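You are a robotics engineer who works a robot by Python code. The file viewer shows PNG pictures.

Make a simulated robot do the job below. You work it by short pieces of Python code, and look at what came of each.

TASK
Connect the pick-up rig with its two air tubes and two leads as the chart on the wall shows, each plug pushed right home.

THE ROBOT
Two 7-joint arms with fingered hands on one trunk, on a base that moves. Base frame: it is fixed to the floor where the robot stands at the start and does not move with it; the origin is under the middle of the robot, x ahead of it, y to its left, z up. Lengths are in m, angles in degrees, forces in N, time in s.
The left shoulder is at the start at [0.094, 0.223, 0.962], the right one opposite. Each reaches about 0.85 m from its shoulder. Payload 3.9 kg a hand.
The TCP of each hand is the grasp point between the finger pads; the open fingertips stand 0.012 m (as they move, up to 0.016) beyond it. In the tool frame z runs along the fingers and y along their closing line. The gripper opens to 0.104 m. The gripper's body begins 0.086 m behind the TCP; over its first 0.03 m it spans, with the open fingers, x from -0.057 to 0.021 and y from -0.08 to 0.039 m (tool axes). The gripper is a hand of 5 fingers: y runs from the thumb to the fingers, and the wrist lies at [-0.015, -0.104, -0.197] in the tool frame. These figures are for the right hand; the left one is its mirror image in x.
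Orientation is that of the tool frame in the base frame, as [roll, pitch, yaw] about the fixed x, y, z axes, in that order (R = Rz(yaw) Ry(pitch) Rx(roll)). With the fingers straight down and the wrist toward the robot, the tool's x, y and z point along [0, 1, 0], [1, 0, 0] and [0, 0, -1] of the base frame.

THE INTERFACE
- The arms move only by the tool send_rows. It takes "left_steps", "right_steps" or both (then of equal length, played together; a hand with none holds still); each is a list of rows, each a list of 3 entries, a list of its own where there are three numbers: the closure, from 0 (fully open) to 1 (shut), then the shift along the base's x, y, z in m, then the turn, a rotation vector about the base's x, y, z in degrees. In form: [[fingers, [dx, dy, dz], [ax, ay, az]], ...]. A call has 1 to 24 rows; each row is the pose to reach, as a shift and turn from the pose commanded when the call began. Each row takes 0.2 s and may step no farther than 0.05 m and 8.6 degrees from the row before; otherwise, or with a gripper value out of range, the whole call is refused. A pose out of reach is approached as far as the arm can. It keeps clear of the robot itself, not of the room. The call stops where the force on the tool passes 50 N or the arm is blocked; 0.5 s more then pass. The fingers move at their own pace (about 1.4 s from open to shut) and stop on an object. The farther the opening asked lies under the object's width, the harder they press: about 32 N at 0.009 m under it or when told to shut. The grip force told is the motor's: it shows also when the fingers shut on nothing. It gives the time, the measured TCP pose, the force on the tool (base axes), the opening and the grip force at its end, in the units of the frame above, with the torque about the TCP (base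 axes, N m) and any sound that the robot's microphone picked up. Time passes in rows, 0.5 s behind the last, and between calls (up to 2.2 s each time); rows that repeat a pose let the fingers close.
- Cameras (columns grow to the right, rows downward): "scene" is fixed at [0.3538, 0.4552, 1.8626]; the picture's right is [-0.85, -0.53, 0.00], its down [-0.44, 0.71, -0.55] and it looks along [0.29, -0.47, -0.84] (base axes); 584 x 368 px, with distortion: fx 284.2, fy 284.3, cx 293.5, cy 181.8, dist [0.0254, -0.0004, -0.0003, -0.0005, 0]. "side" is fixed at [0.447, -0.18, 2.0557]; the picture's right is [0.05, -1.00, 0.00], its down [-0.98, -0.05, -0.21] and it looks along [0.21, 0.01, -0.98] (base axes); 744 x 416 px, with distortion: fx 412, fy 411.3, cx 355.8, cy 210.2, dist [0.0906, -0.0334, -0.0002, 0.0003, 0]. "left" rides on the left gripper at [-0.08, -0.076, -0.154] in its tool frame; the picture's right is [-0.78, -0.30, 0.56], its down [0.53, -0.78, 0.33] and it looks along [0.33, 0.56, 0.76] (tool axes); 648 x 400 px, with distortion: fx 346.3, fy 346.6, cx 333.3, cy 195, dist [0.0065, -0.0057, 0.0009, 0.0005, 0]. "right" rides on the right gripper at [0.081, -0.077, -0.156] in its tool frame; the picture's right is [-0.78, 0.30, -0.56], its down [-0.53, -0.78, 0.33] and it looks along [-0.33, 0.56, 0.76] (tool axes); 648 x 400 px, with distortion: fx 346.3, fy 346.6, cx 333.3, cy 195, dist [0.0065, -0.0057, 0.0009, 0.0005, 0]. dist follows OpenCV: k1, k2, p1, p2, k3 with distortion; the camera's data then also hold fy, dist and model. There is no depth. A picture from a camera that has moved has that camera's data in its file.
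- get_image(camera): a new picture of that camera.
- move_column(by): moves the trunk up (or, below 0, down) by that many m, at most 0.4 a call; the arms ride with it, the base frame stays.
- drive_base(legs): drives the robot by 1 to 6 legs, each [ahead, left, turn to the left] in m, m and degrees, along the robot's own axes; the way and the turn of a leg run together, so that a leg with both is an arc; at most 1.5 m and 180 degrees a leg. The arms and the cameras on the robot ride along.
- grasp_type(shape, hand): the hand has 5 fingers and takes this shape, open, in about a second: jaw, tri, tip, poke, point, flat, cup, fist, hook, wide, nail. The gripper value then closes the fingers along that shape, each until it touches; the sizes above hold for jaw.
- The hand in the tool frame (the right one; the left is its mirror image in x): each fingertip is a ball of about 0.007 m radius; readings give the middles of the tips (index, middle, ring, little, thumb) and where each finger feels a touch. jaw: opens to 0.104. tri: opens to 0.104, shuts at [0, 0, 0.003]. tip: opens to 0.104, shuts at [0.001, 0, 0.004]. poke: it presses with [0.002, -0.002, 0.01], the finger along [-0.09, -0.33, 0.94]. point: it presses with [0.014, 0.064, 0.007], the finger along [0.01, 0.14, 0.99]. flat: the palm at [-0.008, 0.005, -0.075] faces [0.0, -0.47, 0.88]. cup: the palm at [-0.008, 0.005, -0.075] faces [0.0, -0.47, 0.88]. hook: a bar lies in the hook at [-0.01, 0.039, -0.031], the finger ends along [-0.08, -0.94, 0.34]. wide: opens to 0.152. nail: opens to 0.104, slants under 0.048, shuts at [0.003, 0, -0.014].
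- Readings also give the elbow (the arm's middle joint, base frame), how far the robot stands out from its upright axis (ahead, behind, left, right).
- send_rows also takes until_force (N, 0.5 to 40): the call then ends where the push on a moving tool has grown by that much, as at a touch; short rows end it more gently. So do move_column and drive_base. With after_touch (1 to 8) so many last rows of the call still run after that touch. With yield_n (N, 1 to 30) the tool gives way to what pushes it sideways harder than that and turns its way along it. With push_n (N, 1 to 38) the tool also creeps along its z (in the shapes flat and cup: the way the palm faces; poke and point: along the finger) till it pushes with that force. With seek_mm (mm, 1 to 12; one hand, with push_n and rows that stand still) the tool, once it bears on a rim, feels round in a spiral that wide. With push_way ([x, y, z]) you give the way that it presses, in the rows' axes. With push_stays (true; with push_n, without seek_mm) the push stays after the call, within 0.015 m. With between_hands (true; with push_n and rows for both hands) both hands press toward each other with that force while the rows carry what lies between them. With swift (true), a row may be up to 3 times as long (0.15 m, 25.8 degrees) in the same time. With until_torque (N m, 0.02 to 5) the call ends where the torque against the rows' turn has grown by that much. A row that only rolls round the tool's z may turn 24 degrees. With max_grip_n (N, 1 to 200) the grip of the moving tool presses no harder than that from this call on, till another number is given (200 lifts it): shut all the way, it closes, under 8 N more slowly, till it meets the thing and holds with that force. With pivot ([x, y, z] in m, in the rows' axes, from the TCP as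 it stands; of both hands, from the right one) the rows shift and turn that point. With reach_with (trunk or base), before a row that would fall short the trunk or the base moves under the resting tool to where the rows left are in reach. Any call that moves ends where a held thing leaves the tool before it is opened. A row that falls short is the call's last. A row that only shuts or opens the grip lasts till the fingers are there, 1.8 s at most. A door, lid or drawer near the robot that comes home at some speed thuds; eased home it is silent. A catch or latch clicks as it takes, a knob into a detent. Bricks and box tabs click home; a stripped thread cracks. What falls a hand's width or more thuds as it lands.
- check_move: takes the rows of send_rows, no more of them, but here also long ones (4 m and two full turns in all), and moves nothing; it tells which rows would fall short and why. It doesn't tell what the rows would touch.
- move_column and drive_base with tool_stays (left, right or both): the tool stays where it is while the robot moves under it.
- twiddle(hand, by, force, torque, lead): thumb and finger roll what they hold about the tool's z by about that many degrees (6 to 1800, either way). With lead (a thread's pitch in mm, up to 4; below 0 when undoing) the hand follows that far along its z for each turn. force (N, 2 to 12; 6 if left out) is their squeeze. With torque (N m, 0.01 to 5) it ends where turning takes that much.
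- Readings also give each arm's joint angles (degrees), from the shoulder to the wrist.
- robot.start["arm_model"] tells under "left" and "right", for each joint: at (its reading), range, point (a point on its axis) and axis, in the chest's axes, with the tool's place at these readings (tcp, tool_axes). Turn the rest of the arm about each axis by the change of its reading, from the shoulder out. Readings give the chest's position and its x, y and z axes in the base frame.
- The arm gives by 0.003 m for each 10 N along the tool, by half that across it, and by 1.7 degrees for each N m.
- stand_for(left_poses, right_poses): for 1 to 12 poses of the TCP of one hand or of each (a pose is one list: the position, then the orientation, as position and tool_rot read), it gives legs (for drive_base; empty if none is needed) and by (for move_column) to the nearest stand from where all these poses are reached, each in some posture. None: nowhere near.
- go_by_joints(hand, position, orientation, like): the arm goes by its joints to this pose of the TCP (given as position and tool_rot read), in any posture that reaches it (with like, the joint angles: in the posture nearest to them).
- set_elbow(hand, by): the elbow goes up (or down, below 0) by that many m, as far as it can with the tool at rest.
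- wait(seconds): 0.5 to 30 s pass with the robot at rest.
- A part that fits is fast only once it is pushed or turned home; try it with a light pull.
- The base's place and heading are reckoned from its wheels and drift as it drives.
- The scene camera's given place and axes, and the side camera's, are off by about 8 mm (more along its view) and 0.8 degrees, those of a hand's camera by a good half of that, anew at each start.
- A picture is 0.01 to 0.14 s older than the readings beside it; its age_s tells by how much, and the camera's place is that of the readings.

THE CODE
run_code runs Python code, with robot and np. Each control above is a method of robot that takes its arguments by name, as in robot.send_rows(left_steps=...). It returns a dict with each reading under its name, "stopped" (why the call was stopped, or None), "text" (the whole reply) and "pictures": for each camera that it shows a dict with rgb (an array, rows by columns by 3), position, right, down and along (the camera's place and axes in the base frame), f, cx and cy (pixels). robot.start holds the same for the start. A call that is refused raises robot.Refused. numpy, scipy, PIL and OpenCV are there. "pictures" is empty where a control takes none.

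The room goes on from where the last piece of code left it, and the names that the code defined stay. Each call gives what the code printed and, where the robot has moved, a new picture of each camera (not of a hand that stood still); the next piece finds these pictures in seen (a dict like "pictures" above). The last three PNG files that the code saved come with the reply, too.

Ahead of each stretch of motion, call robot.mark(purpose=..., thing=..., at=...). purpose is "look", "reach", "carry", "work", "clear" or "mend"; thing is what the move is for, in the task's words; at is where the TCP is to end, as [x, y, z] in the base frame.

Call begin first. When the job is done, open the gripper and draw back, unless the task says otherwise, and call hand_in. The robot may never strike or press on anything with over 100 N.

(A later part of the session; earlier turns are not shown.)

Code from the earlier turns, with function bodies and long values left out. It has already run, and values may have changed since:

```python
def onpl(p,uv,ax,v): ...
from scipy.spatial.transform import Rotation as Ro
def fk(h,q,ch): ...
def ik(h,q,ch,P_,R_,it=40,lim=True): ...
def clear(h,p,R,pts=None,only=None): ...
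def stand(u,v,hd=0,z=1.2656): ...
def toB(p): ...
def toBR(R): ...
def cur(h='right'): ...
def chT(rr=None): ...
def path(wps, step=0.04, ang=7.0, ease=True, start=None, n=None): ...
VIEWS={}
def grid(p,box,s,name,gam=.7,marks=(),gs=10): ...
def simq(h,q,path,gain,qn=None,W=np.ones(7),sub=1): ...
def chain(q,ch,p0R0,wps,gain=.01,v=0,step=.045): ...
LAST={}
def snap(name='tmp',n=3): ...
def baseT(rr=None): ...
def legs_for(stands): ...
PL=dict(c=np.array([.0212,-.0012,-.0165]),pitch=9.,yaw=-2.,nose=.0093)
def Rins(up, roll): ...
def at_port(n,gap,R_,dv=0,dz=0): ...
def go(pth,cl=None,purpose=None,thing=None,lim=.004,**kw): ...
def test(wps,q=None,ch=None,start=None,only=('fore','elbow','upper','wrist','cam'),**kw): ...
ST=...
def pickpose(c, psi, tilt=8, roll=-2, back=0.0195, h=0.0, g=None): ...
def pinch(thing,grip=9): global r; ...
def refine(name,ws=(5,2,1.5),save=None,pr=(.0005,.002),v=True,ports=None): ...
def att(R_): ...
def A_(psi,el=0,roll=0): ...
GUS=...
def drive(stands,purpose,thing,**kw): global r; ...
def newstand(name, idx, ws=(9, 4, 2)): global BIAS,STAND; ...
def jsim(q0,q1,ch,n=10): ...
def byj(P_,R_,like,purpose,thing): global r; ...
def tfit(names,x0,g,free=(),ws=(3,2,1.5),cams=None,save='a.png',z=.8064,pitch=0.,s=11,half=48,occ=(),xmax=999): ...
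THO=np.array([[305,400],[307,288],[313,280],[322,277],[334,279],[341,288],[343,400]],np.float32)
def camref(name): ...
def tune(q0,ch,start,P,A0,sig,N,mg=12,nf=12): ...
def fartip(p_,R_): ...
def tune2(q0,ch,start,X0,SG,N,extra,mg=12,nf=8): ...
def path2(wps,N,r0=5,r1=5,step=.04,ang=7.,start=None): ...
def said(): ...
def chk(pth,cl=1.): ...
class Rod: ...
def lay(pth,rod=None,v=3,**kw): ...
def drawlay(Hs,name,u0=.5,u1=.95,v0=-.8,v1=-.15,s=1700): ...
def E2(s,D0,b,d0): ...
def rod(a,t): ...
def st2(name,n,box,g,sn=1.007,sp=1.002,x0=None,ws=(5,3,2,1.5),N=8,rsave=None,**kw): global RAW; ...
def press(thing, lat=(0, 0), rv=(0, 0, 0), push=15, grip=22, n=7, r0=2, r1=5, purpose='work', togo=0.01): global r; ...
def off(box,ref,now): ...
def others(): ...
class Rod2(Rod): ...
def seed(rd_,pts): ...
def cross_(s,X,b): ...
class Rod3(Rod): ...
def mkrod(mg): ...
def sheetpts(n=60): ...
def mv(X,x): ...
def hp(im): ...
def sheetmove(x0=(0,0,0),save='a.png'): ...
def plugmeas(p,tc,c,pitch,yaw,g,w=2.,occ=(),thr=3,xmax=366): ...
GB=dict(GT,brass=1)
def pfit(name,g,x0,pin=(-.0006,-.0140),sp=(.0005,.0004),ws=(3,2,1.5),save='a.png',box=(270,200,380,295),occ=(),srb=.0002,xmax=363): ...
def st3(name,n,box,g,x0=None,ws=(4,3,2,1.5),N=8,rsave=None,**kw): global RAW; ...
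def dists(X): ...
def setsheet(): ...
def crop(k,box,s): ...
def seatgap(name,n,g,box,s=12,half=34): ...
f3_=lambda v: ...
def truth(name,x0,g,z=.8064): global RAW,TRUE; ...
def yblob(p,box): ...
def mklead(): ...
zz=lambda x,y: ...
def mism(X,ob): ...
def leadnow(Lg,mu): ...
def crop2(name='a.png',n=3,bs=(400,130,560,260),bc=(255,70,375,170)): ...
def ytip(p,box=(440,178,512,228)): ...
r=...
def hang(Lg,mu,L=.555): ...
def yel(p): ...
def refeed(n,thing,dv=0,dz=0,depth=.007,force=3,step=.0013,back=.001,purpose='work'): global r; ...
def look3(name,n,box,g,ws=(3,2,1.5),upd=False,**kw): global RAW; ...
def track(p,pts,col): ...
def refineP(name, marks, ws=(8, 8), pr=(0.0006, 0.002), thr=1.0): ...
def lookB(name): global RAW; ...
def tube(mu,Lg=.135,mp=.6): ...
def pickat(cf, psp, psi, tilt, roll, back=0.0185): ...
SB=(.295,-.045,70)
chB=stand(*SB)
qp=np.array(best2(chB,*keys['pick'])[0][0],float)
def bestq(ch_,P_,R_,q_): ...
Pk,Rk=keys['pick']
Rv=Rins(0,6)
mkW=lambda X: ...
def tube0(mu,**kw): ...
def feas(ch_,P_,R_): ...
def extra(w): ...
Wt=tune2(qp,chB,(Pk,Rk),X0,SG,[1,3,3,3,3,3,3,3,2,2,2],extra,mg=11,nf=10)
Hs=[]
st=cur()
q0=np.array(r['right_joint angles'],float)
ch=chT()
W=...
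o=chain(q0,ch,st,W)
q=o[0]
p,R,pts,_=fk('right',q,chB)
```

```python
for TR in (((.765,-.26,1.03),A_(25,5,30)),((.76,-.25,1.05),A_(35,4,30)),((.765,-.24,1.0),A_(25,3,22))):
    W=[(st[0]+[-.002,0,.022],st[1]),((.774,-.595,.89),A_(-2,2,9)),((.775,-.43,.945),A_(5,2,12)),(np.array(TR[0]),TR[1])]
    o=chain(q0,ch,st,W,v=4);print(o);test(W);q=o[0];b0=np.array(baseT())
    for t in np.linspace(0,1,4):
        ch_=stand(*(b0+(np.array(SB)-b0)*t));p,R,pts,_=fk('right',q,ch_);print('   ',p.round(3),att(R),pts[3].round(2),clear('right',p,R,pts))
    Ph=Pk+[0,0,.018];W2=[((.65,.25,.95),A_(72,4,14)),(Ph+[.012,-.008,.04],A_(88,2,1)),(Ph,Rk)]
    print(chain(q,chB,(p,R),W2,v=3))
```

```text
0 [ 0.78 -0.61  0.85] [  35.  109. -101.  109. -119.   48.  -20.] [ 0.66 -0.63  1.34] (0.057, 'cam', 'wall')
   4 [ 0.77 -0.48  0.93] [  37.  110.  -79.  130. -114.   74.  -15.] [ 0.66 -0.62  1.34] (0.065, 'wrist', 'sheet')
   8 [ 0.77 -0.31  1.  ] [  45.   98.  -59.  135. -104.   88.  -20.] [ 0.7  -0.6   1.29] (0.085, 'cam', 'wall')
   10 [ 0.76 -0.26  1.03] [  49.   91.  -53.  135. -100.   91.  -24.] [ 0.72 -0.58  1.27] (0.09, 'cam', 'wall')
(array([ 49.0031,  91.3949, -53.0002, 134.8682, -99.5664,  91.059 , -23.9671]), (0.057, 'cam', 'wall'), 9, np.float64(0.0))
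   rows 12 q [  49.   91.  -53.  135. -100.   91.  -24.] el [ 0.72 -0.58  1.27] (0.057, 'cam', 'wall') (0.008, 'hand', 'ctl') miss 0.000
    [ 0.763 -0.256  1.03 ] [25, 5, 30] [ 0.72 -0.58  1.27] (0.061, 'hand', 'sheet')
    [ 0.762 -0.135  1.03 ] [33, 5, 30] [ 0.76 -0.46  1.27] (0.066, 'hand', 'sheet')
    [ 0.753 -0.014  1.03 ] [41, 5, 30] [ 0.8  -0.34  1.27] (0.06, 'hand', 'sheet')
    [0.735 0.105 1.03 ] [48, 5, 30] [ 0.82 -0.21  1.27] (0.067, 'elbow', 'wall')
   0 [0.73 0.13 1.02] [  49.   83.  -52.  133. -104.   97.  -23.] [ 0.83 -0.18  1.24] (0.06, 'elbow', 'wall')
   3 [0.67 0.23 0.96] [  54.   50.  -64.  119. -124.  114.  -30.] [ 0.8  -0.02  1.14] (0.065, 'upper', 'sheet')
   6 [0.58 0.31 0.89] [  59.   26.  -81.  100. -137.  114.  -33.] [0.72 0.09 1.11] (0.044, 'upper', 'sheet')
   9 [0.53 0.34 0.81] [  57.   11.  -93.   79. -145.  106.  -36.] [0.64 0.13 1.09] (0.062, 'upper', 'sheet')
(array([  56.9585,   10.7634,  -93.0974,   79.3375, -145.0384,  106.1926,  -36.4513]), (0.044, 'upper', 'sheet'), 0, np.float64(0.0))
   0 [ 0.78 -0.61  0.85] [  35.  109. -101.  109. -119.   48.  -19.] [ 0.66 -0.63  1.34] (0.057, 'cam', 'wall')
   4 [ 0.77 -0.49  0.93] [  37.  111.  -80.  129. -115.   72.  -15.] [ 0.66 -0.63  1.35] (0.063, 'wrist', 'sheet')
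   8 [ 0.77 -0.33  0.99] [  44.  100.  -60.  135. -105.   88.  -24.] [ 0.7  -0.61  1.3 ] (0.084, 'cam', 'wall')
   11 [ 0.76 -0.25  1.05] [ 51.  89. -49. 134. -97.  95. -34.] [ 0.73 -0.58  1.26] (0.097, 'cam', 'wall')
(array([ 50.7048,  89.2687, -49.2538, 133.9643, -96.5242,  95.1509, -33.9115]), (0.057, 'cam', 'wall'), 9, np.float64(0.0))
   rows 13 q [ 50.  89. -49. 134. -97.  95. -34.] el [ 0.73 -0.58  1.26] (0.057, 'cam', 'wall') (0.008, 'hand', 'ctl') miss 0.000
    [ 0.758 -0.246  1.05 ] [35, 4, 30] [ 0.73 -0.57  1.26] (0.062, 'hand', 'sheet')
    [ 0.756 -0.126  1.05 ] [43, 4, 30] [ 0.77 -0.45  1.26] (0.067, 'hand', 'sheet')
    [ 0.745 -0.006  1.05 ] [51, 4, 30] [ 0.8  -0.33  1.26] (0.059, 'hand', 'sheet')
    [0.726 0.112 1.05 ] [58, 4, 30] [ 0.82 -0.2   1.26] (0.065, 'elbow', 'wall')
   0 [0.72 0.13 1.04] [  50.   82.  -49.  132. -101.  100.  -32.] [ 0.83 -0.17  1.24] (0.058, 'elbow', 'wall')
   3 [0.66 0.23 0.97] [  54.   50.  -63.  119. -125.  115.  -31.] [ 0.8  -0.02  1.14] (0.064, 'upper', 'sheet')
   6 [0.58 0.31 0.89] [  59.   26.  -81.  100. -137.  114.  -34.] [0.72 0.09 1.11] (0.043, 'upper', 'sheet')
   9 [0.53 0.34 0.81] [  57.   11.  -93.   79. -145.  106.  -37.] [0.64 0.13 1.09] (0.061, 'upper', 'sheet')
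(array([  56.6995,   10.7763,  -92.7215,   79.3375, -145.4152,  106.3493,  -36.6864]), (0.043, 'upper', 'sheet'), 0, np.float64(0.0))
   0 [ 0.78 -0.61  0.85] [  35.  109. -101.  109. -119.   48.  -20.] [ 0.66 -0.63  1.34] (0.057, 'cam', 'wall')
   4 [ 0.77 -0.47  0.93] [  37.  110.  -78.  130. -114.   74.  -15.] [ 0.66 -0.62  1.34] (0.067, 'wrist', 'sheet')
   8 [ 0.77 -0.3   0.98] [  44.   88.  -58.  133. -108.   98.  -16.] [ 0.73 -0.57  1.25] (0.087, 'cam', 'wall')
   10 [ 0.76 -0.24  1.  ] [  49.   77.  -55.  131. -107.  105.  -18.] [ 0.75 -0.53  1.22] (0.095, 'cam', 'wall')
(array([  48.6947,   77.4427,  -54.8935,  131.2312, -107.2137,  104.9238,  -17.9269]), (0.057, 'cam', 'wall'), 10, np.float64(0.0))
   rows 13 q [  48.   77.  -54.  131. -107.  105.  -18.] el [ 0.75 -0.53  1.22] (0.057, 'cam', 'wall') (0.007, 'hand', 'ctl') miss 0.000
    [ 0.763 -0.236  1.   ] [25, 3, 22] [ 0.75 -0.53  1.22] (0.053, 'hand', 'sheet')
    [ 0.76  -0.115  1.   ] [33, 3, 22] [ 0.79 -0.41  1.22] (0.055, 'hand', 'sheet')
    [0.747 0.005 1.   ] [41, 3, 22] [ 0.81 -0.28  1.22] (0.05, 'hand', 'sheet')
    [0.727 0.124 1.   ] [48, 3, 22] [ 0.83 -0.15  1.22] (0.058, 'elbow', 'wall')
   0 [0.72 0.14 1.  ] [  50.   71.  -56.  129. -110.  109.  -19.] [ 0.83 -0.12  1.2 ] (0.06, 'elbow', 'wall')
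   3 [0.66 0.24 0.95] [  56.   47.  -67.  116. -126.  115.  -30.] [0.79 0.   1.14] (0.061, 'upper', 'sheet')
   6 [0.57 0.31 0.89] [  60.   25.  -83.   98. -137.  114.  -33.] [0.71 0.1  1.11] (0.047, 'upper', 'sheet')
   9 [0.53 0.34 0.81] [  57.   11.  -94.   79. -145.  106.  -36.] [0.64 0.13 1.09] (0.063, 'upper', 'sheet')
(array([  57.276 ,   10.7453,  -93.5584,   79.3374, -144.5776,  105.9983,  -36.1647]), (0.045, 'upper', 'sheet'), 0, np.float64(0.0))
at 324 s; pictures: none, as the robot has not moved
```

```python
TR=(np.array((.76,-.25,1.05)),A_(35,4,32))
W=[(st[0]+[-.002,0,.022],st[1]),((.774,-.595,.89),A_(-2,2,9)),((.775,-.43,.945),A_(5,2,12)),TR]
qT=chain(q0,ch,st,W)[0]
for h in(.05,.09):
    q1=simq('right',qp,[(chB,Pk+[0,0,h],Rk)],0);print('b',h,q1.round(0));jsim(qT,q1,chB,8)
qa=chain(q0,ch,st,[(st[0]+[-.002,0,.022],st[1]),((.772,-.60,.905),A_(-2,2,9))])[0]
for TR in ((np.array((.755,-.26,1.09)),A_(45,6,40)),):
    q1,e=ik('right',np.array([90,85,-85,130,-95,90,-35.]),ch,*TR);print('a',q1.round(0),e);jsim(qa,q1,ch,8)
    p,R,pts,_=fk('right',q1,chB);print(chain(q1,chB,(p,R),W2,v=3))
```

```text
b 0.05 [  81.    5. -123.   84. -114.   91.  -21.]
   [0.726 0.112 1.05 ] [58, 4, 32] [ 0.82 -0.21  1.27] (0.067, 'elbow', 'wall') (0.067, 'elbow', 'wall')
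   [0.702 0.149 1.01 ] [59, 0, 35] [ 0.83 -0.16  1.23] (0.057, 'elbow', 'wall') (0.057, 'elbow', 'wall')
   [0.669 0.182 0.971] [61, -4, 36] [ 0.83 -0.1   1.2 ] (0.058, 'elbow', 'wall') (0.058, 'elbow', 'wall')
   [0.632 0.21  0.934] [65, -7, 35] [ 0.82 -0.05  1.18] (0.069, 'elbow', 'wall') (0.069, 'elbow', 'wall')
   [0.597 0.233 0.901] [69, -9, 31] [0.8  0.01 1.17] (0.084, 'upper', 'sheet') (0.078, 'hand', 'cradle')
   [0.567 0.254 0.873] [73, -9, 25] [0.77 0.07 1.17] (0.079, 'upper', 'sheet') (0.069, 'hand', 'cradle')
   [0.546 0.275 0.852] [78, -7, 18] [0.73 0.12 1.18] (0.092, 'upper', 'sheet') (0.06, 'hand', 'table')
   [0.533 0.303 0.84 ] [84, -3, 9] [0.68 0.16 1.19] (0.116, 'upper', 'sheet') (0.054, 'hand', 'table')
   [0.527 0.34  0.843] [90, 2, -1] [0.63 0.19 1.21] (0.141, 'upper', 'sheet') (0.059, 'hand', 'table')
b 0.09 [  86.    7. -120.   89. -111.   94.  -21.]
   [0.726 0.112 1.05 ] [58, 4, 32] [ 0.82 -0.21  1.27] (0.067, 'elbow', 'wall') (0.067, 'elbow', 'wall')
   [0.7   0.148 1.015] [59, 0, 35] [ 0.83 -0.16  1.23] (0.057, 'elbow', 'wall') (0.057, 'elbow', 'wall')
   [0.667 0.182 0.982] [62, -4, 36] [ 0.83 -0.11  1.21] (0.058, 'elbow', 'wall') (0.058, 'elbow', 'wall')
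   [0.631 0.211 0.951] [66, -6, 35] [ 0.82 -0.05  1.19] (0.067, 'elbow', 'wall') (0.067, 'elbow', 'wall')
   [0.595 0.236 0.925] [70, -8, 31] [0.8  0.01 1.18] (0.087, 'elbow', 'wall') (0.087, 'elbow', 'wall')
   [0.566 0.257 0.903] [75, -8, 26] [0.77 0.07 1.18] (0.09, 'upper', 'sheet') (0.09, 'upper', 'sheet')
   [0.544 0.28  0.886] [79, -6, 18] [0.74 0.11 1.2 ] (0.104, 'upper', 'sheet') (0.094, 'hand', 'table')
   [0.532 0.306 0.878] [84, -3, 9] [0.69 0.16 1.21] (0.126, 'upper', 'sheet') (0.092, 'hand', 'table')
   [0.527 0.34  0.883] [90, 2, -1] [0.64 0.19 1.23] (0.152, 'upper', 'sheet') (0.099, 'hand', 'table')
a [ 92.  98. -83. 131. -85.  90. -55.] 1.8105452681915137e-06
   [ 0.772 -0.6    0.905] [-2, 2, 9] [ 0.64 -0.63  1.38] (0.07, 'cam', 'wall') (0.044, 'hand', 'ctl')
   [ 0.78  -0.545  0.904] [1, 0, 14] [ 0.64 -0.64  1.36] (0.059, 'cam', 'wall') (0.035, 'hand', 'ctl')
   [ 0.787 -0.49   0.912] [4, -1, 20] [ 0.64 -0.64  1.34] (0.05, 'cam', 'wall') (0.03, 'hand', 'cup')
   [ 0.79  -0.437  0.929] [9, -2, 25] [ 0.65 -0.64  1.32] (0.044, 'cam', 'wall') (0.013, 'hand', 'cup')
   [ 0.791 -0.389  0.952] [15, -2, 30] [ 0.65 -0.64  1.3 ] (0.043, 'cam', 'wall') (0.019, 'hand', 'cup')
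   [ 0.787 -0.346  0.982] [21, -1, 34] [ 0.66 -0.64  1.29] (0.046, 'cam', 'wall') (0.046, 'cam', 'wall')
   [ 0.78  -0.309  1.016] [29, 1, 37] [ 0.67 -0.63  1.28] (0.054, 'cam', 'wall') (0.054, 'cam', 'wall')
   [ 0.769 -0.281  1.053] [37, 3, 39] [ 0.68 -0.62  1.27] (0.069, 'cam', 'wall') (0.069, 'cam', 'wall')
   [ 0.755 -0.26   1.09 ] [45, 6, 40] [ 0.69 -0.61  1.27] (0.091, 'cam', 'wall') (0.077, 'hand', 'sheet')
   0 [0.72 0.12 1.07] [ 89.  93. -84. 131. -90.  90. -50.] [ 0.82 -0.22  1.27] (0.071, 'elbow', 'wall')
   3 [0.68 0.21 0.99] [  81.   63.  -91.  124. -110.   96.  -29.] [ 0.83 -0.05  1.24] (0.059, 'elbow', 'wall')
   6 [0.61 0.29 0.91] [  76.   34.  -99.  106. -120.  102.  -23.] [0.76 0.09 1.2 ] (0.099, 'upper', 'sheet')
   9 [0.53 0.34 0.83] [  70.   11. -108.   83. -128.  100.  -27.] [0.65 0.16 1.15] (0.1, 'upper', 'sheet')
   10 [0.53 0.34 0.81] [  68.    9. -110.   79. -129.   98.  -27.] [0.64 0.16 1.14] (0.099, 'upper', 'sheet')
(array([  68.1515,    8.5526, -109.5341,   79.3406, -129.3077,   97.9212,  -27.3548]), (0.052, 'elbow', 'wall'), 13, np.float64(0.0))
at 324 s; pictures: none, as the robot has not moved
```

```python
TR=(np.array((.76,-.25,1.05)),A_(35,4,32))
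W=[(st[0]+[0,0,.022],st[1]),((.777,-.595,.895),A_(-2,2,9)),((.774,-.44,.965),A_(8,2,14)),TR]
test(W);print(chain(q0,ch,st,W))
pth=[st]+path2(W,17,3,3);chk(pth,.75)
go(pth,[.76]*5+list(np.linspace(.76,.73,13)),'clear','yellow lead');snap('b0',6)
```

```text
rows 13 q [ 46.  91. -46. 134. -95.  92. -35.] el [ 0.72 -0.58  1.27] (0.055, 'cam', 'wall') (0.006, 'hand', 'ctl') miss 0.000
(array([ 46.6599,  91.0702, -45.9433, 133.5188, -95.1087,  91.9575, -35.4621]), (0.055, 'cam', 'wall'), 8, np.float64(0.0))
   max step 0.036 turn 5.1
   check: every row is in reach
right fingertips at the last pose, as now bent (base frame): [[0.78, -0.208, 1.056], [0.778, -0.228, 1.099], [0.765, -0.24, 1.105], [0.757, -0.25, 1.108], [0.769, -0.195, 1.07]]
t 330.5 stopped None | pos [0.7678, -0.1995, 1.0482] T [ 0.7533 -0.2487  1.0482] rot [-148.4, -4.0, 38.5] F [0.2, -0.9, -0.2] w 0.0285 0.0 q [49.4, 92.2, -49.5, 135.0, -95.5, 91.1, -34.6] el [0.753, -0.5303, 1.2766] chest [0.2952, -0.2204, 1.266]
    right joints allow a turn about the tool's z of : [360.0, -210.0]
   now [ 0.7543 -0.2521  1.0482] aim [ 0.76 -0.25  1.05] elbow [ 0.72 -0.59  1.27] (0.158, 'upper', 'sheet')
at 330 s; pictures: scene, right, side
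```

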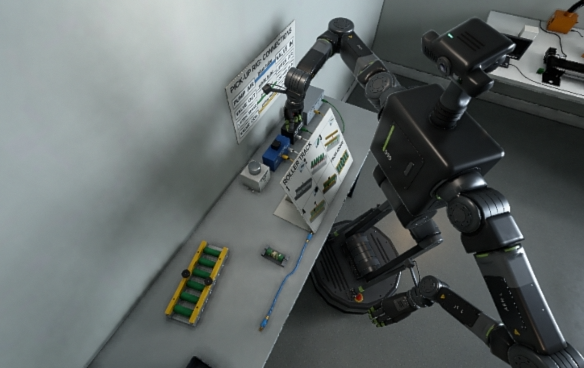

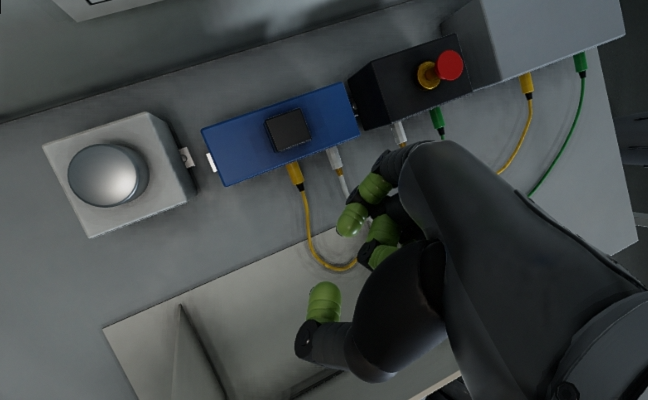

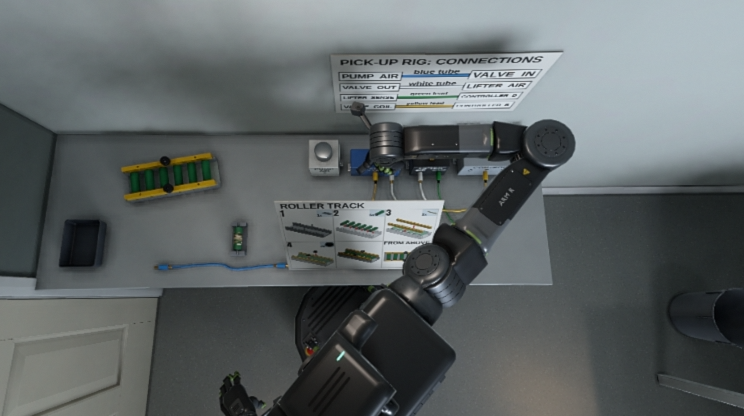

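```python
refine('b0',ws=(5,3,2));pc=VIEWS['b0']['pc'];print('gusset tip',onpl(pc,(181,305),2,.8035),'plate corner',onpl(pc,(103,327.5),2,.8035),GUS[0][0])
q=np.array(r['right_joint angles'],float);b0=np.array(baseT())
for t in np.linspace(0,1,5):
    ch_=stand(*(b0+(np.array(SB)-b0)*t));p,R,pts,_=fk('right',q,ch_);print('   ',p.round(3),att(R),pts[3].round(2),clear('right',p,R,pts))
drive([SB],'reach','blue tube');snap('b1',6)
```

```text
b0 TCP [ 0.7543 -0.2519  1.049 ] vs readings [-0.1 -0.   0.7] sd [0.3 0.2 0.3] rot [ 0.14 -0.03  0.1 ] [('p000', 21, 0.0), ('p101', 21, -0.4), ('p111', 21, 0.1), ('p200', 20, -0.0), ('p210', 20, -0.3), ('v001', 13, 0.4), ('v011', 11, -0.0), ('v101', 30, 0.1), ('v111', 27, 0.1), ('l010', 16, 0.7), ('l101', 26, -1.3), ('l111', 15, 0.2), ('l201', 20, 0.3), ('l211', 20, -0.0), ('c001', 8, -0.2), ('c101', 48, 0.8), ('c201', 12, 0.9), ('c211', 9, 0.0)] {}
gusset tip [ 0.6934 -0.1045  0.8035] plate corner [ 0.7065 -0.0218  0.8035] [ 0.6931 -0.103   0.803 ]
    [ 0.753 -0.25   1.048] [35, 4, 32] [ 0.72 -0.58  1.27] (0.057, 'hand', 'sheet')
    [ 0.752 -0.16   1.048] [41, 4, 32] [ 0.75 -0.49  1.27] (0.062, 'hand', 'sheet')
    [ 0.747 -0.071  1.048] [47, 4, 32] [ 0.78 -0.4   1.27] (0.059, 'hand', 'sheet')
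    [0.738 0.018 1.048] [52, 4, 32] [ 0.8  -0.31  1.27] (0.058, 'hand', 'sheet')
    [0.723 0.107 1.048] [58, 4, 32] [ 0.82 -0.21  1.27] (0.069, 'elbow', 'wall')
t 332.8 stopped None | pos [0.7164, 0.1575, 1.0475] T [0.7251 0.1109 1.0475] rot [-148.1, -3.9, 61.9] F [1.0, -0.2, -0.9] w 0.0285 0.0 q [49.5, 92.2, -49.4, 134.7, -95.1, 91.0, -34.8] el [0.8369, -0.1559, 1.279] chest [0.2914, -0.0511, 1.2669]
   base [ 0.297 -0.043 70.198] took 2.3 hand [0.727 0.108 1.047] []
at 333 s; pictures: scene, right, left, side
```

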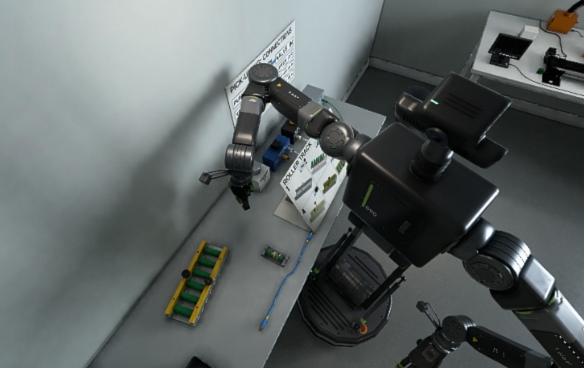

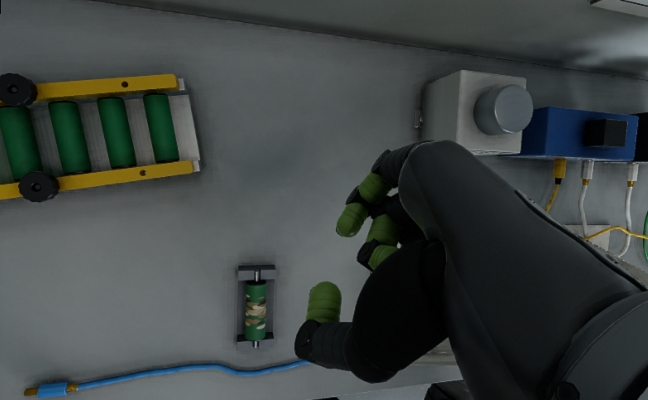

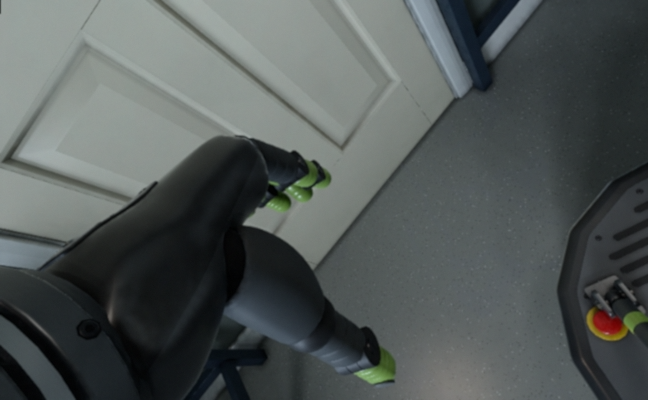

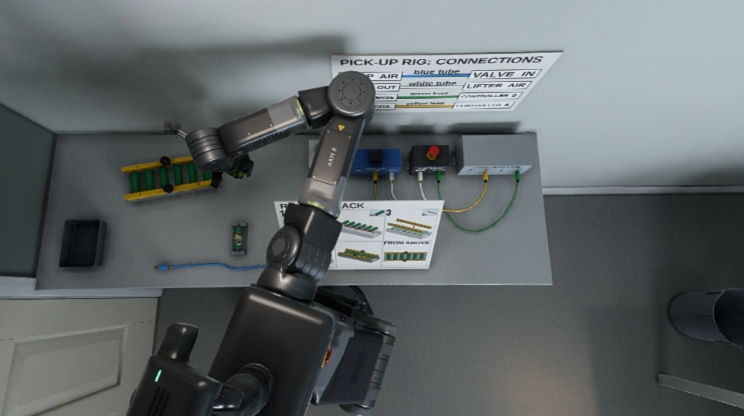

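```python
print(ST['od'].keys() if isinstance(ST['od'],dict) else len(ST['od']),ST['od'][3])
try:
    newstand('b1',4)
except Exception as e:
    import traceback;traceback.print_exc()
pc=VIEWS['b1']['pc'];grid(VIEWS['b1'],(10,365,110,400),12,'a.png',gs=5);refine('b1',ws=(2,1.5),save='b.png')
print(onpl(pc,(39,390),2,.8067),onpl(pc,(67,388.5),2,.8067))
```

```text
dict_keys([2, 3]) [ 0.0007 -0.0035 -0.0017]
od [-0.0022 -0.0054 -0.0122] base [ 0.298 -0.04  69.599]
b1 TCP [0.7293 0.1065 1.0479] vs readings [ 0.1  0.2 -0.1] sd [0.4 0.4 0.4] rot [-0.01  0.02  0.04] [('p010', 6, -0.1), ('p111', 10, -0.2), ('p200', 13, -0.3), ('p211', 18, 0.1), ('v100', 29, -0.1), ('v111', 20, 0.9), ('v200', 15, 0.7), ('l100', 23, -0.5)] {}
b1 TCP [0.7293 0.1065 1.0479] vs readings [ 0.1  0.2 -0.1] sd [0.4 0.4 0.4] rot [-0.01  0.02  0.04] [('p010', 6, -0.1), ('p111', 10, -0.2), ('p200', 13, -0.3), ('p211', 18, 0.1), ('v100', 29, -0.1), ('v111', 20, 0.9), ('v200', 15, 0.7), ('l100', 23, -0.5)] {}
[0.5321 0.3609 0.8067] [0.5302 0.3347 0.8067]
at 333 s; pictures: a.png, b.png
```

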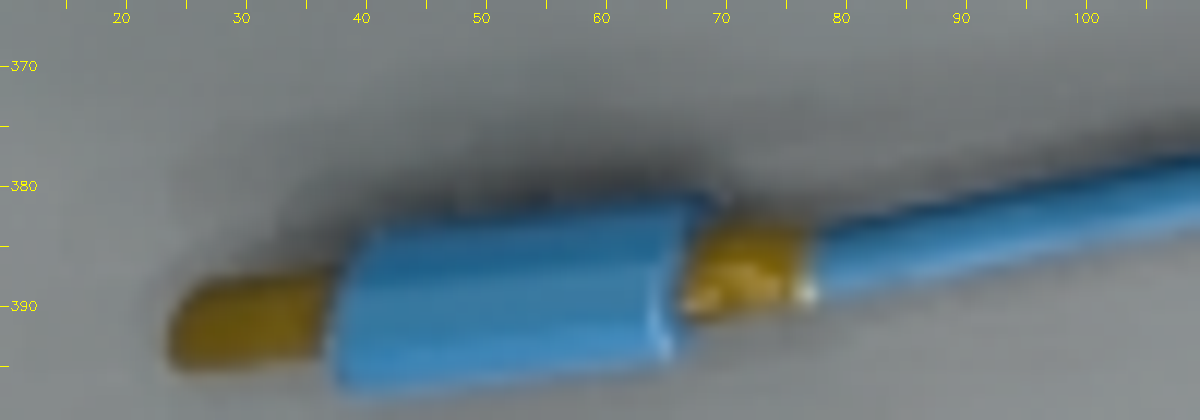

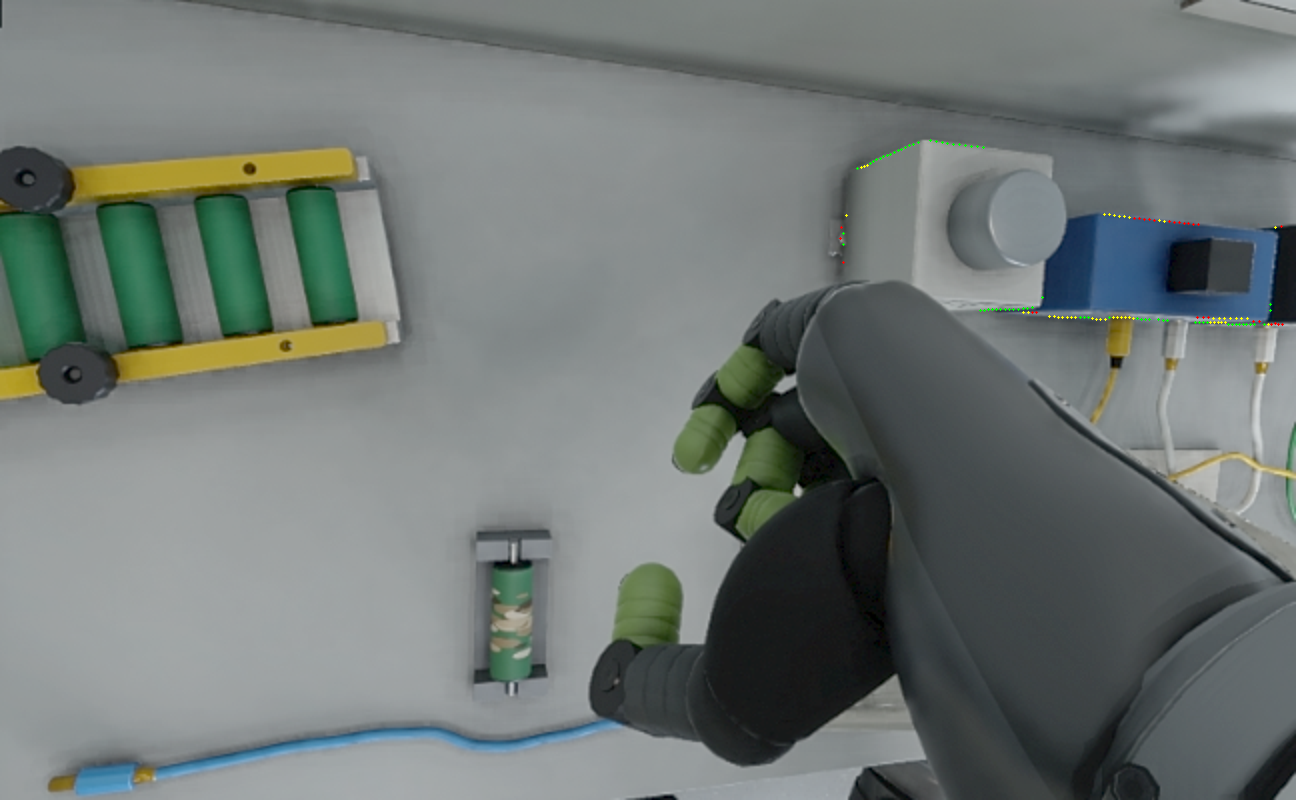

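```python
ch=chT();Pk,Rk=pickpose((.531,.362,0),88.5,2,-1.5,back=.0188);Ph=Pk+[0,0,.03]
q=np.array(r['right_joint angles'],float);q1=simq('right',qp,[(ch,Ph,Rk)],0);print(q1.round(0));jsim(q,q1,ch,8)
byj(Ph,Rk,q1,'reach','blue tube')
snap('b2',10);camref('b2');cF2,psF,_=tfit(['b2'],(.531,.362,88.5),GB,occ=(THO,),ws=(9,5,2,1.5),z=.8062)
```

```text
[  79.    4. -123.   80. -115.   90.  -21.]
   [0.729 0.104 1.051] [57, 4, 32] [ 0.82 -0.22  1.28] (0.067, 'elbow', 'wall') (0.067, 'elbow', 'wall')
   [0.707 0.141 1.008] [58, -1, 36] [ 0.83 -0.17  1.24] (0.056, 'elbow', 'wall') (0.056, 'elbow', 'wall')
   [0.675 0.175 0.965] [60, -5, 37] [ 0.83 -0.11  1.2 ] (0.055, 'elbow', 'wall') (0.055, 'elbow', 'wall')
   [0.639 0.203 0.924] [63, -8, 35] [ 0.82 -0.05  1.18] (0.066, 'elbow', 'wall') (0.066, 'elbow', 'wall')
   [0.603 0.227 0.887] [67, -10, 31] [0.8  0.01 1.17] (0.081, 'upper', 'sheet') (0.063, 'hand', 'cradle')
   [0.572 0.248 0.856] [71, -10, 25] [0.77 0.06 1.16] (0.073, 'upper', 'sheet') (0.053, 'hand', 'cradle')
   [0.551 0.27  0.832] [76, -8, 18] [0.73 0.11 1.17] (0.084, 'upper', 'sheet') (0.04, 'hand', 'table')
   [0.539 0.3   0.82 ] [82, -4, 9] [0.68 0.15 1.18] (0.108, 'upper', 'sheet') (0.034, 'hand', 'table')
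   [0.532 0.34  0.823] [89, 2, -1] [0.63 0.19 1.19] (0.135, 'upper', 'sheet') (0.039, 'hand', 'table')
t 336.8 stopped None | pos [0.5026, 0.375, 0.8222] T [0.5258 0.3417 0.8222] rot [178.4, -1.9, 92.8] F [0.6, 0.0, 0.4] w 0.0285 0.0 q [77.3, 4.9, -121.3, 81.1, -117.0, 91.5, -20.8] el [0.6174, 0.2296, 1.1851] chest [0.291, -0.0482, 1.2679]
   took 4.0 [0.5327 0.3396 0.8222] [88, 2, -2] []
   ref [0.5327 0.3404 0.8225] [89, 2, -2] readings [0.5327 0.3396 0.8222]
['b2'] front [0.533  0.3621 0.8062] psi 89.3 {} rms 0.65
at 337 s; pictures: scene, right, side, a.png
```

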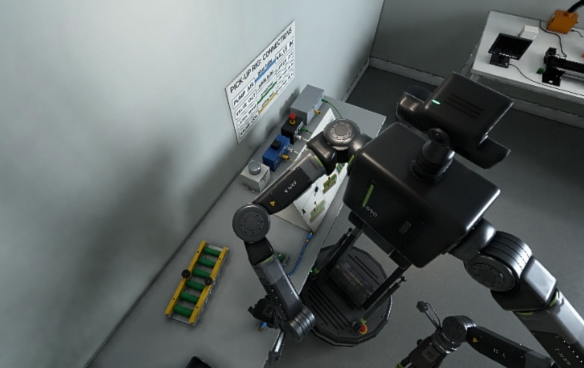

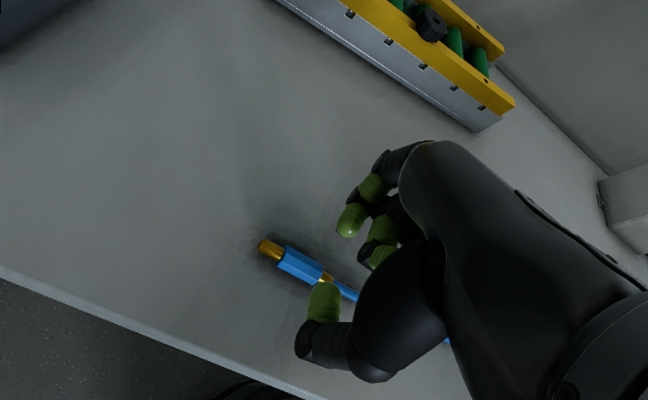

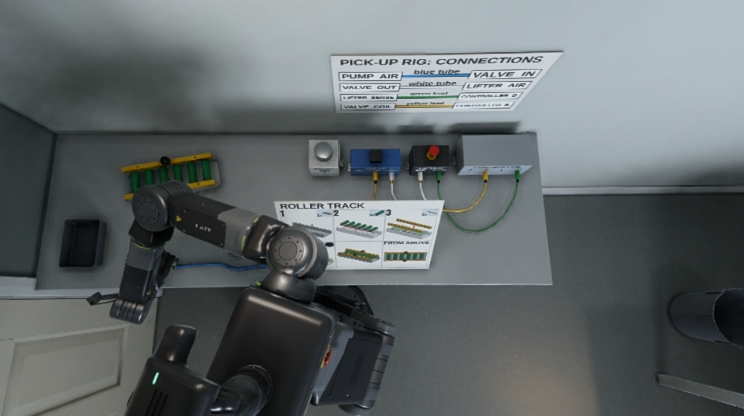

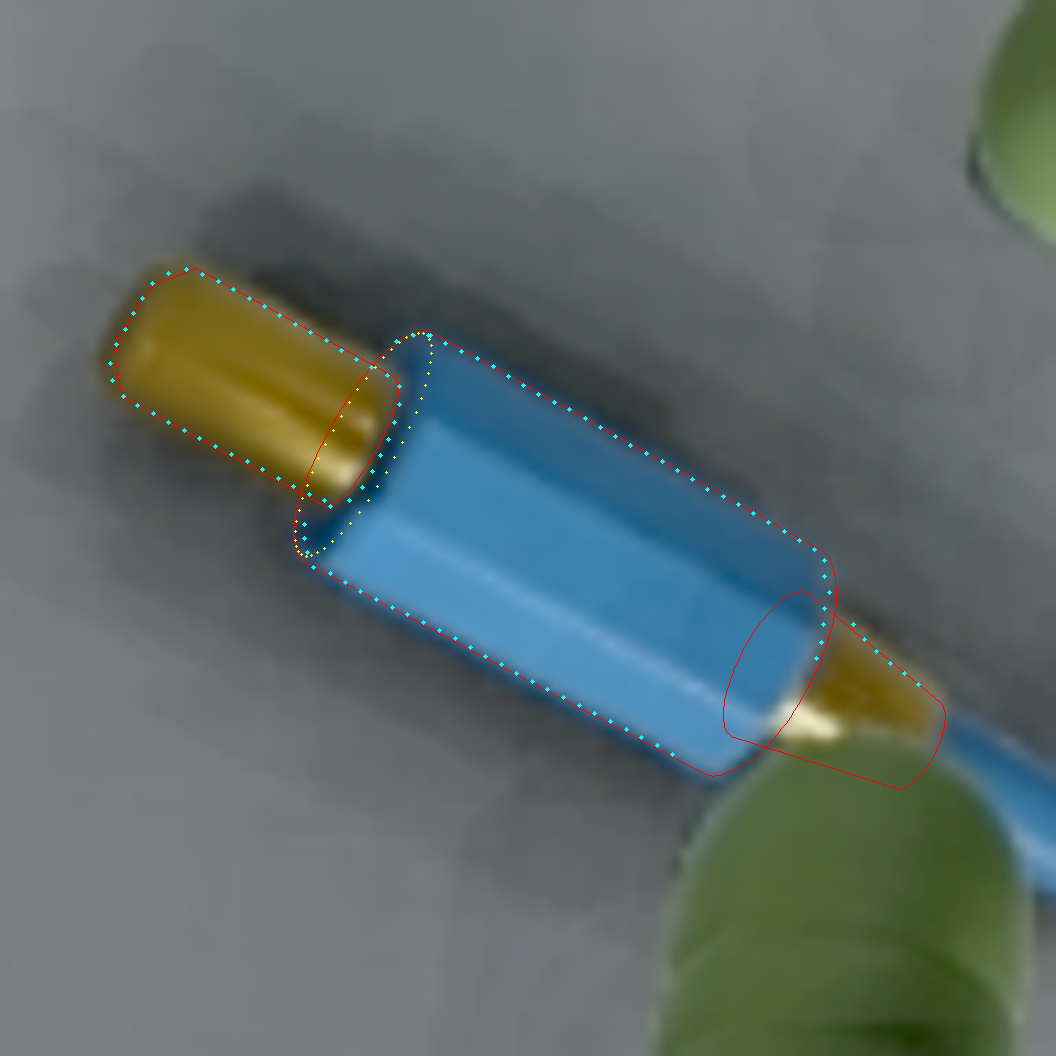

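```python
Pg,Rg=pickpose(cF2,psF,3.5,-1.5,back=.019);print(Pg.round(4))
P_,R_=LAST['ref'];r=dict(r);r['right_position']=toB(P_).tolist();r['right_tool_rot']=Ro.from_matrix(toBR(R_)).as_euler('xyz',degrees=True).tolist()
wp=[(Pg+[0,0,h],Rg) for h in(.02,.012,.006,.002,-.001,-.003)];go(wp,[.75]*len(wp),'reach','blue tube',until_force=2.5)
pinch('blue tube',grip=9);truth('b3',(cF2[0],cF2[1],psF),GB,z=.8066)
```

```text
[0.5339 0.3404 0.7928]
t 338.9 stopped stopped in row 6 (right hand): the force on the tool changed by as much as was asked; the commanded pose now lies on the row's line, as far along as the tool got | pos [0.5015, 0.3749, 0.7939] T [0.5247 0.3417 0.7939] rot [178.7, -3.6, 93.7] F [0.4, 0.2, 0.1] w 0.0265 0.1 q [72.8, 5.0, -121.0, 78.4, -122.3, 89.6, -20.3] el [0.6146, 0.2194, 1.1613] chest [0.2911, -0.0482, 1.2676]
    right joints allow a turn about the tool's z of : [230.0, -70.0]
    stopped in row 6 (right hand) : the force on the tool changed by as much as was asked; the commanded pose now lies on the row's line, as far along as the tool got
   now [0.5316 0.3396 0.7939] aim [0.5339 0.3404 0.7898] elbow [0.63 0.18 1.16] (0.119, 'upper', 'sheet')
t 341.2 stopped None | pos [0.502, 0.3745, 0.7935] T [0.5251 0.3413 0.7935] rot [178.6, -3.6, 93.7] F [0.0, -0.2, 3.0] w 0.0089 9.2 q [72.7, 5.0, -121.1, 78.3, -122.4, 89.5, -20.2] el [0.6159, 0.2193, 1.1619] chest [0.2909, -0.0484, 1.2677]
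    right_touch : [[0.0026, 0.0057, -0.0144], None, None, None, [0.0016, -0.0076, -0.0142]]
    right joints allow a turn about the tool's z of : [230.0, -70.0]
   ref [0.5317 0.3395 0.7931] [89, 4, -1] readings [0.532  0.3392 0.7935]
['b3'] front [0.5314 0.362  0.8066] psi 90.2 {} rms 0.62
   table says [ 0.0233 -0.0003 -0.0121] -3.6 -1.0 pinch [ 0.0033  0.0001 -0.0133] tip [ 0.0372 -0.0005 -0.0112]
b3 c [ 0.0237 -0.001  -0.0135] pitch -1.6(0.8) yaw -1.9 rb 0.00664 at pinch [ 0.0033 -0.0003 -0.014 ] tip [ 0.0377 -0.0014 -0.0131] rms 0.23
at 341 s; pictures: scene, right, side, a.png
```

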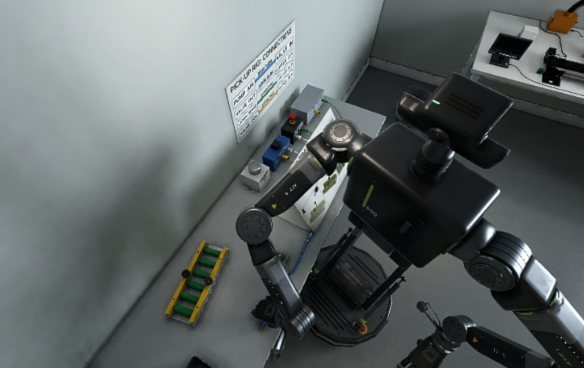

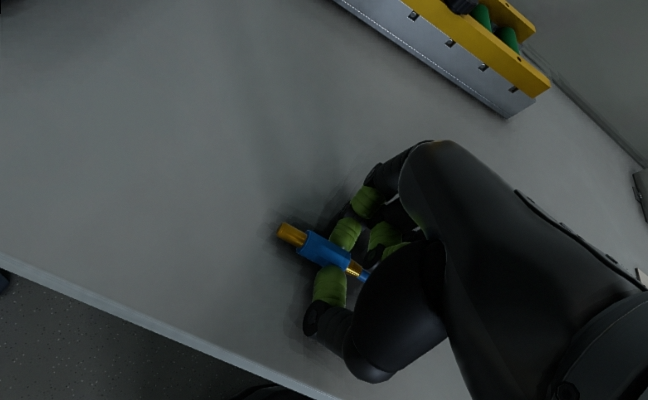

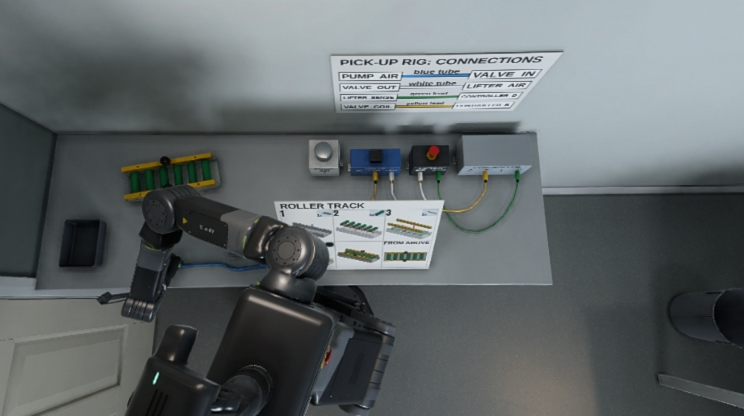

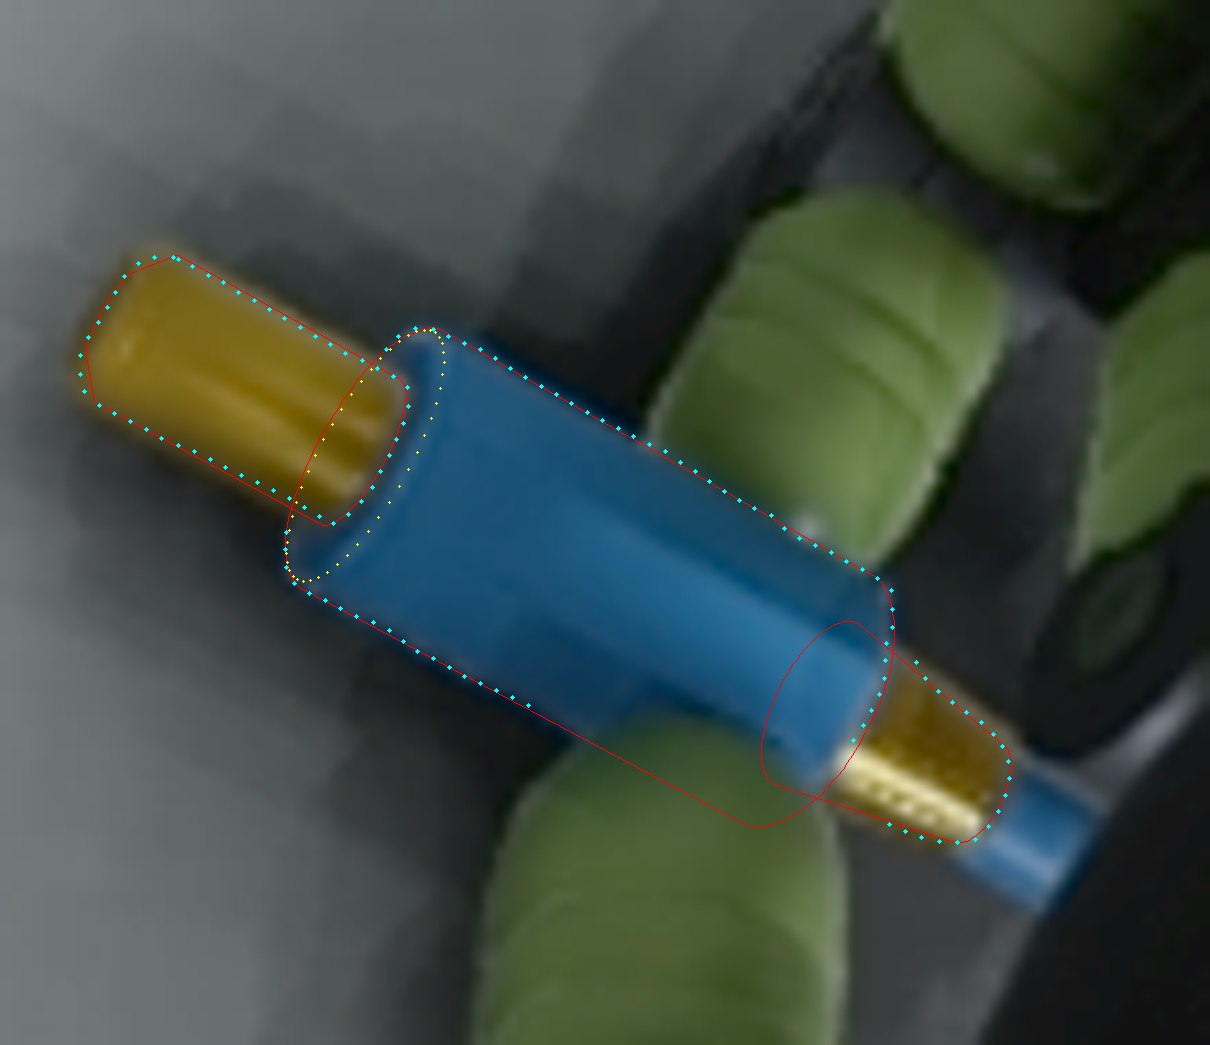

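```python
PL.update(c=np.array([.0235,-.0006,-.0128]),pitch=-2.5,yaw=-1.4,nose=.014);RAW=dict(PL);Rv=Rins(0,6)
st=cur();q0=np.array(r['right_joint angles'],float);ch=chT()
X0=[(.533,.352,.86,89,9,3),(.542,.379,1.0,82,22,18),(.583,.391,1.15,65,33,37),(.67,.348,1.232,40,33,55),(.762,.24,1.225,16,24,61),(.824,.115,1.19,-10,14,56),(.836,.005,1.132,-35,6,43),(.825,-.095,1.06,-52,7,28),(.80,-.175,.965,-52,8,17),(.778,-.218,.88,-32,5,10),(*at_port('VI',.014,Rv),*att(Rv))]
SG=[(0,)*6,(0,0,0,10,0,15),(0,0,0,15,8,25),(0,0,0,15,10,25),(0,0,0,15,10,30),(.01,0,0,12,10,30),(.01,0,0,6,10,30),(.01,0,0,5,8,20),(.008,0,0,5,6,12),(0,0,0,5,3,5),(0,)*6]
Wt=tune2(q0,ch,st,X0,SG,[1,3,3,3,3,3,3,3,2,2,2],extra,mg=11,nf=8)
print(chain(q0,ch,st,Wt,v=2));test(Wt)
```

```text
[0.533 0.352 0.86 ] [89.  9.  3.] [0.534 0.227 0.549] 0.044
   [0.542 0.379 1.   ] [80. 22. 17.] [0.53  0.268 0.673] 0.038
   [0.583 0.391 1.15 ] [61. 33. 37.] [0.548 0.3   0.81 ] 0.032
   [0.67  0.348 1.232] [36. 33. 56.] [0.604 0.28  0.889] 0.032
   [0.762 0.24  1.225] [13. 23. 61.] [0.663 0.199 0.89 ] 0.037
   [0.825 0.115 1.19 ] [-11.  11.  58.] [0.704 0.12  0.868] 0.042
   [0.838 0.005 1.132] [-34.   2.  45.] [0.722 0.064 0.823] 0.046
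   [ 0.828 -0.095  1.06 ] [-51.   5.  30.] [ 0.738 -0.004  0.751] 0.046
   [ 0.801 -0.175  0.965] [-51.   9.  15.] [ 0.716 -0.083  0.653] 0.044
   [ 0.778 -0.218  0.88 ] [-32.   6.   9.] [ 0.667 -0.156  0.571] 0.045
   [ 0.756 -0.231  0.826] [-2.  2.  6.] [ 0.625 -0.231  0.522] 0.047
   0 [0.53 0.34 0.82] [  76.    7. -120.   83. -122.   90.  -19.] [0.64 0.18 1.18] (0.123, 'upper', 'sheet')
   2 [0.53 0.36 0.9 ] [  85.   15. -114.   97. -121.   90.  -14.] [0.69 0.16 1.23] (0.138, 'upper', 'sheet')
   4 [0.54 0.38 0.99] [  92.   24. -107.  106. -119.   89.  -11.] [0.73 0.14 1.27] (0.153, 'upper', 'sheet')
   6 [0.56 0.39 1.08] [  98.   32.  -99.  112. -115.   88.   -8.] [0.76 0.1  1.31] (0.131, 'elbow', 'wall')
   8 [0.59 0.39 1.16] [ 102.   40.  -93.  115. -112.   87.   -5.] [0.79 0.06 1.32] (0.103, 'elbow', 'wall')
   10 [0.65 0.36 1.22] [ 106.   53.  -86.  118. -107.   87.   -2.] [ 0.82 -0.    1.33] (0.073, 'elbow', 'wall')
   12 [0.71 0.31 1.23] [ 106.   66.  -83.  123. -104.   87.    4.] [ 0.83 -0.08  1.31] (0.054, 'elbow', 'wall')
   14 [0.76 0.24 1.22] [106.  81. -80. 128. -99.  89.   8.] [ 0.84 -0.16  1.29] (0.054, 'elbow', 'wall')
   16 [0.81 0.17 1.21] [105.  92. -78. 130. -94.  94.  14.] [ 0.82 -0.22  1.27] (0.069, 'elbow', 'wall')
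   18 [0.83 0.1  1.18] [103. 102. -77. 132. -90.  97.  20.] [ 0.8  -0.27  1.26] (0.06, 'cam', 'wall')
   20 [0.84 0.04 1.15] [100. 110. -77. 133. -87. 100.  28.] [ 0.77 -0.31  1.26] (0.052, 'cam', 'wall')
   22 [ 0.84 -0.02  1.12] [ 95. 117. -79. 133. -85. 101.  33.] [ 0.75 -0.34  1.26] (0.052, 'cam', 'wall')
   24 [ 0.83 -0.09  1.07] [ 89. 124. -85. 133. -87. 100.  38.] [ 0.72 -0.36  1.27] (0.057, 'cam', 'wall')
   26 [ 0.81 -0.15  1.  ] [ 83. 127. -97. 131. -92.  95.  35.] [ 0.7  -0.37  1.29] (0.056, 'cam', 'wall')
   28 [ 0.79 -0.19  0.93] [  77.  125. -112.  128. -100.   85.   29.] [ 0.71 -0.37  1.3 ] (0.057, 'cam', 'wall')
   30 [ 0.78 -0.22  0.87] [  73.  118. -125.  125. -110.   74.   21.] [ 0.74 -0.34  1.3 ] (0.062, 'cam', 'wall')
   32 [ 0.76 -0.23  0.84] [  69.  111. -133.  124. -121.   67.   18.] [ 0.77 -0.32  1.29] (0.042, 'wrist', 'sheet')
   34 [ 0.76 -0.23  0.83] [  65.  108. -135.  125. -128.   64.   15.] [ 0.78 -0.3   1.29] (0.031, 'wrist', 'sheet')
(array([  65.3487,  107.5736, -134.6342,  124.6756, -127.9378,   64.0611,   15.4636]), (0.031, 'wrist', 'sheet'), 11, np.float64(0.0))
   rows 39 q [  63.  107. -133.  125. -128.   63.   16.] el [ 0.78 -0.29  1.29] (0.031, 'wrist', 'sheet') (0.019, 'hand', 'pump') miss 0.000
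at 341 s; pictures: none, as the robot has not moved
```

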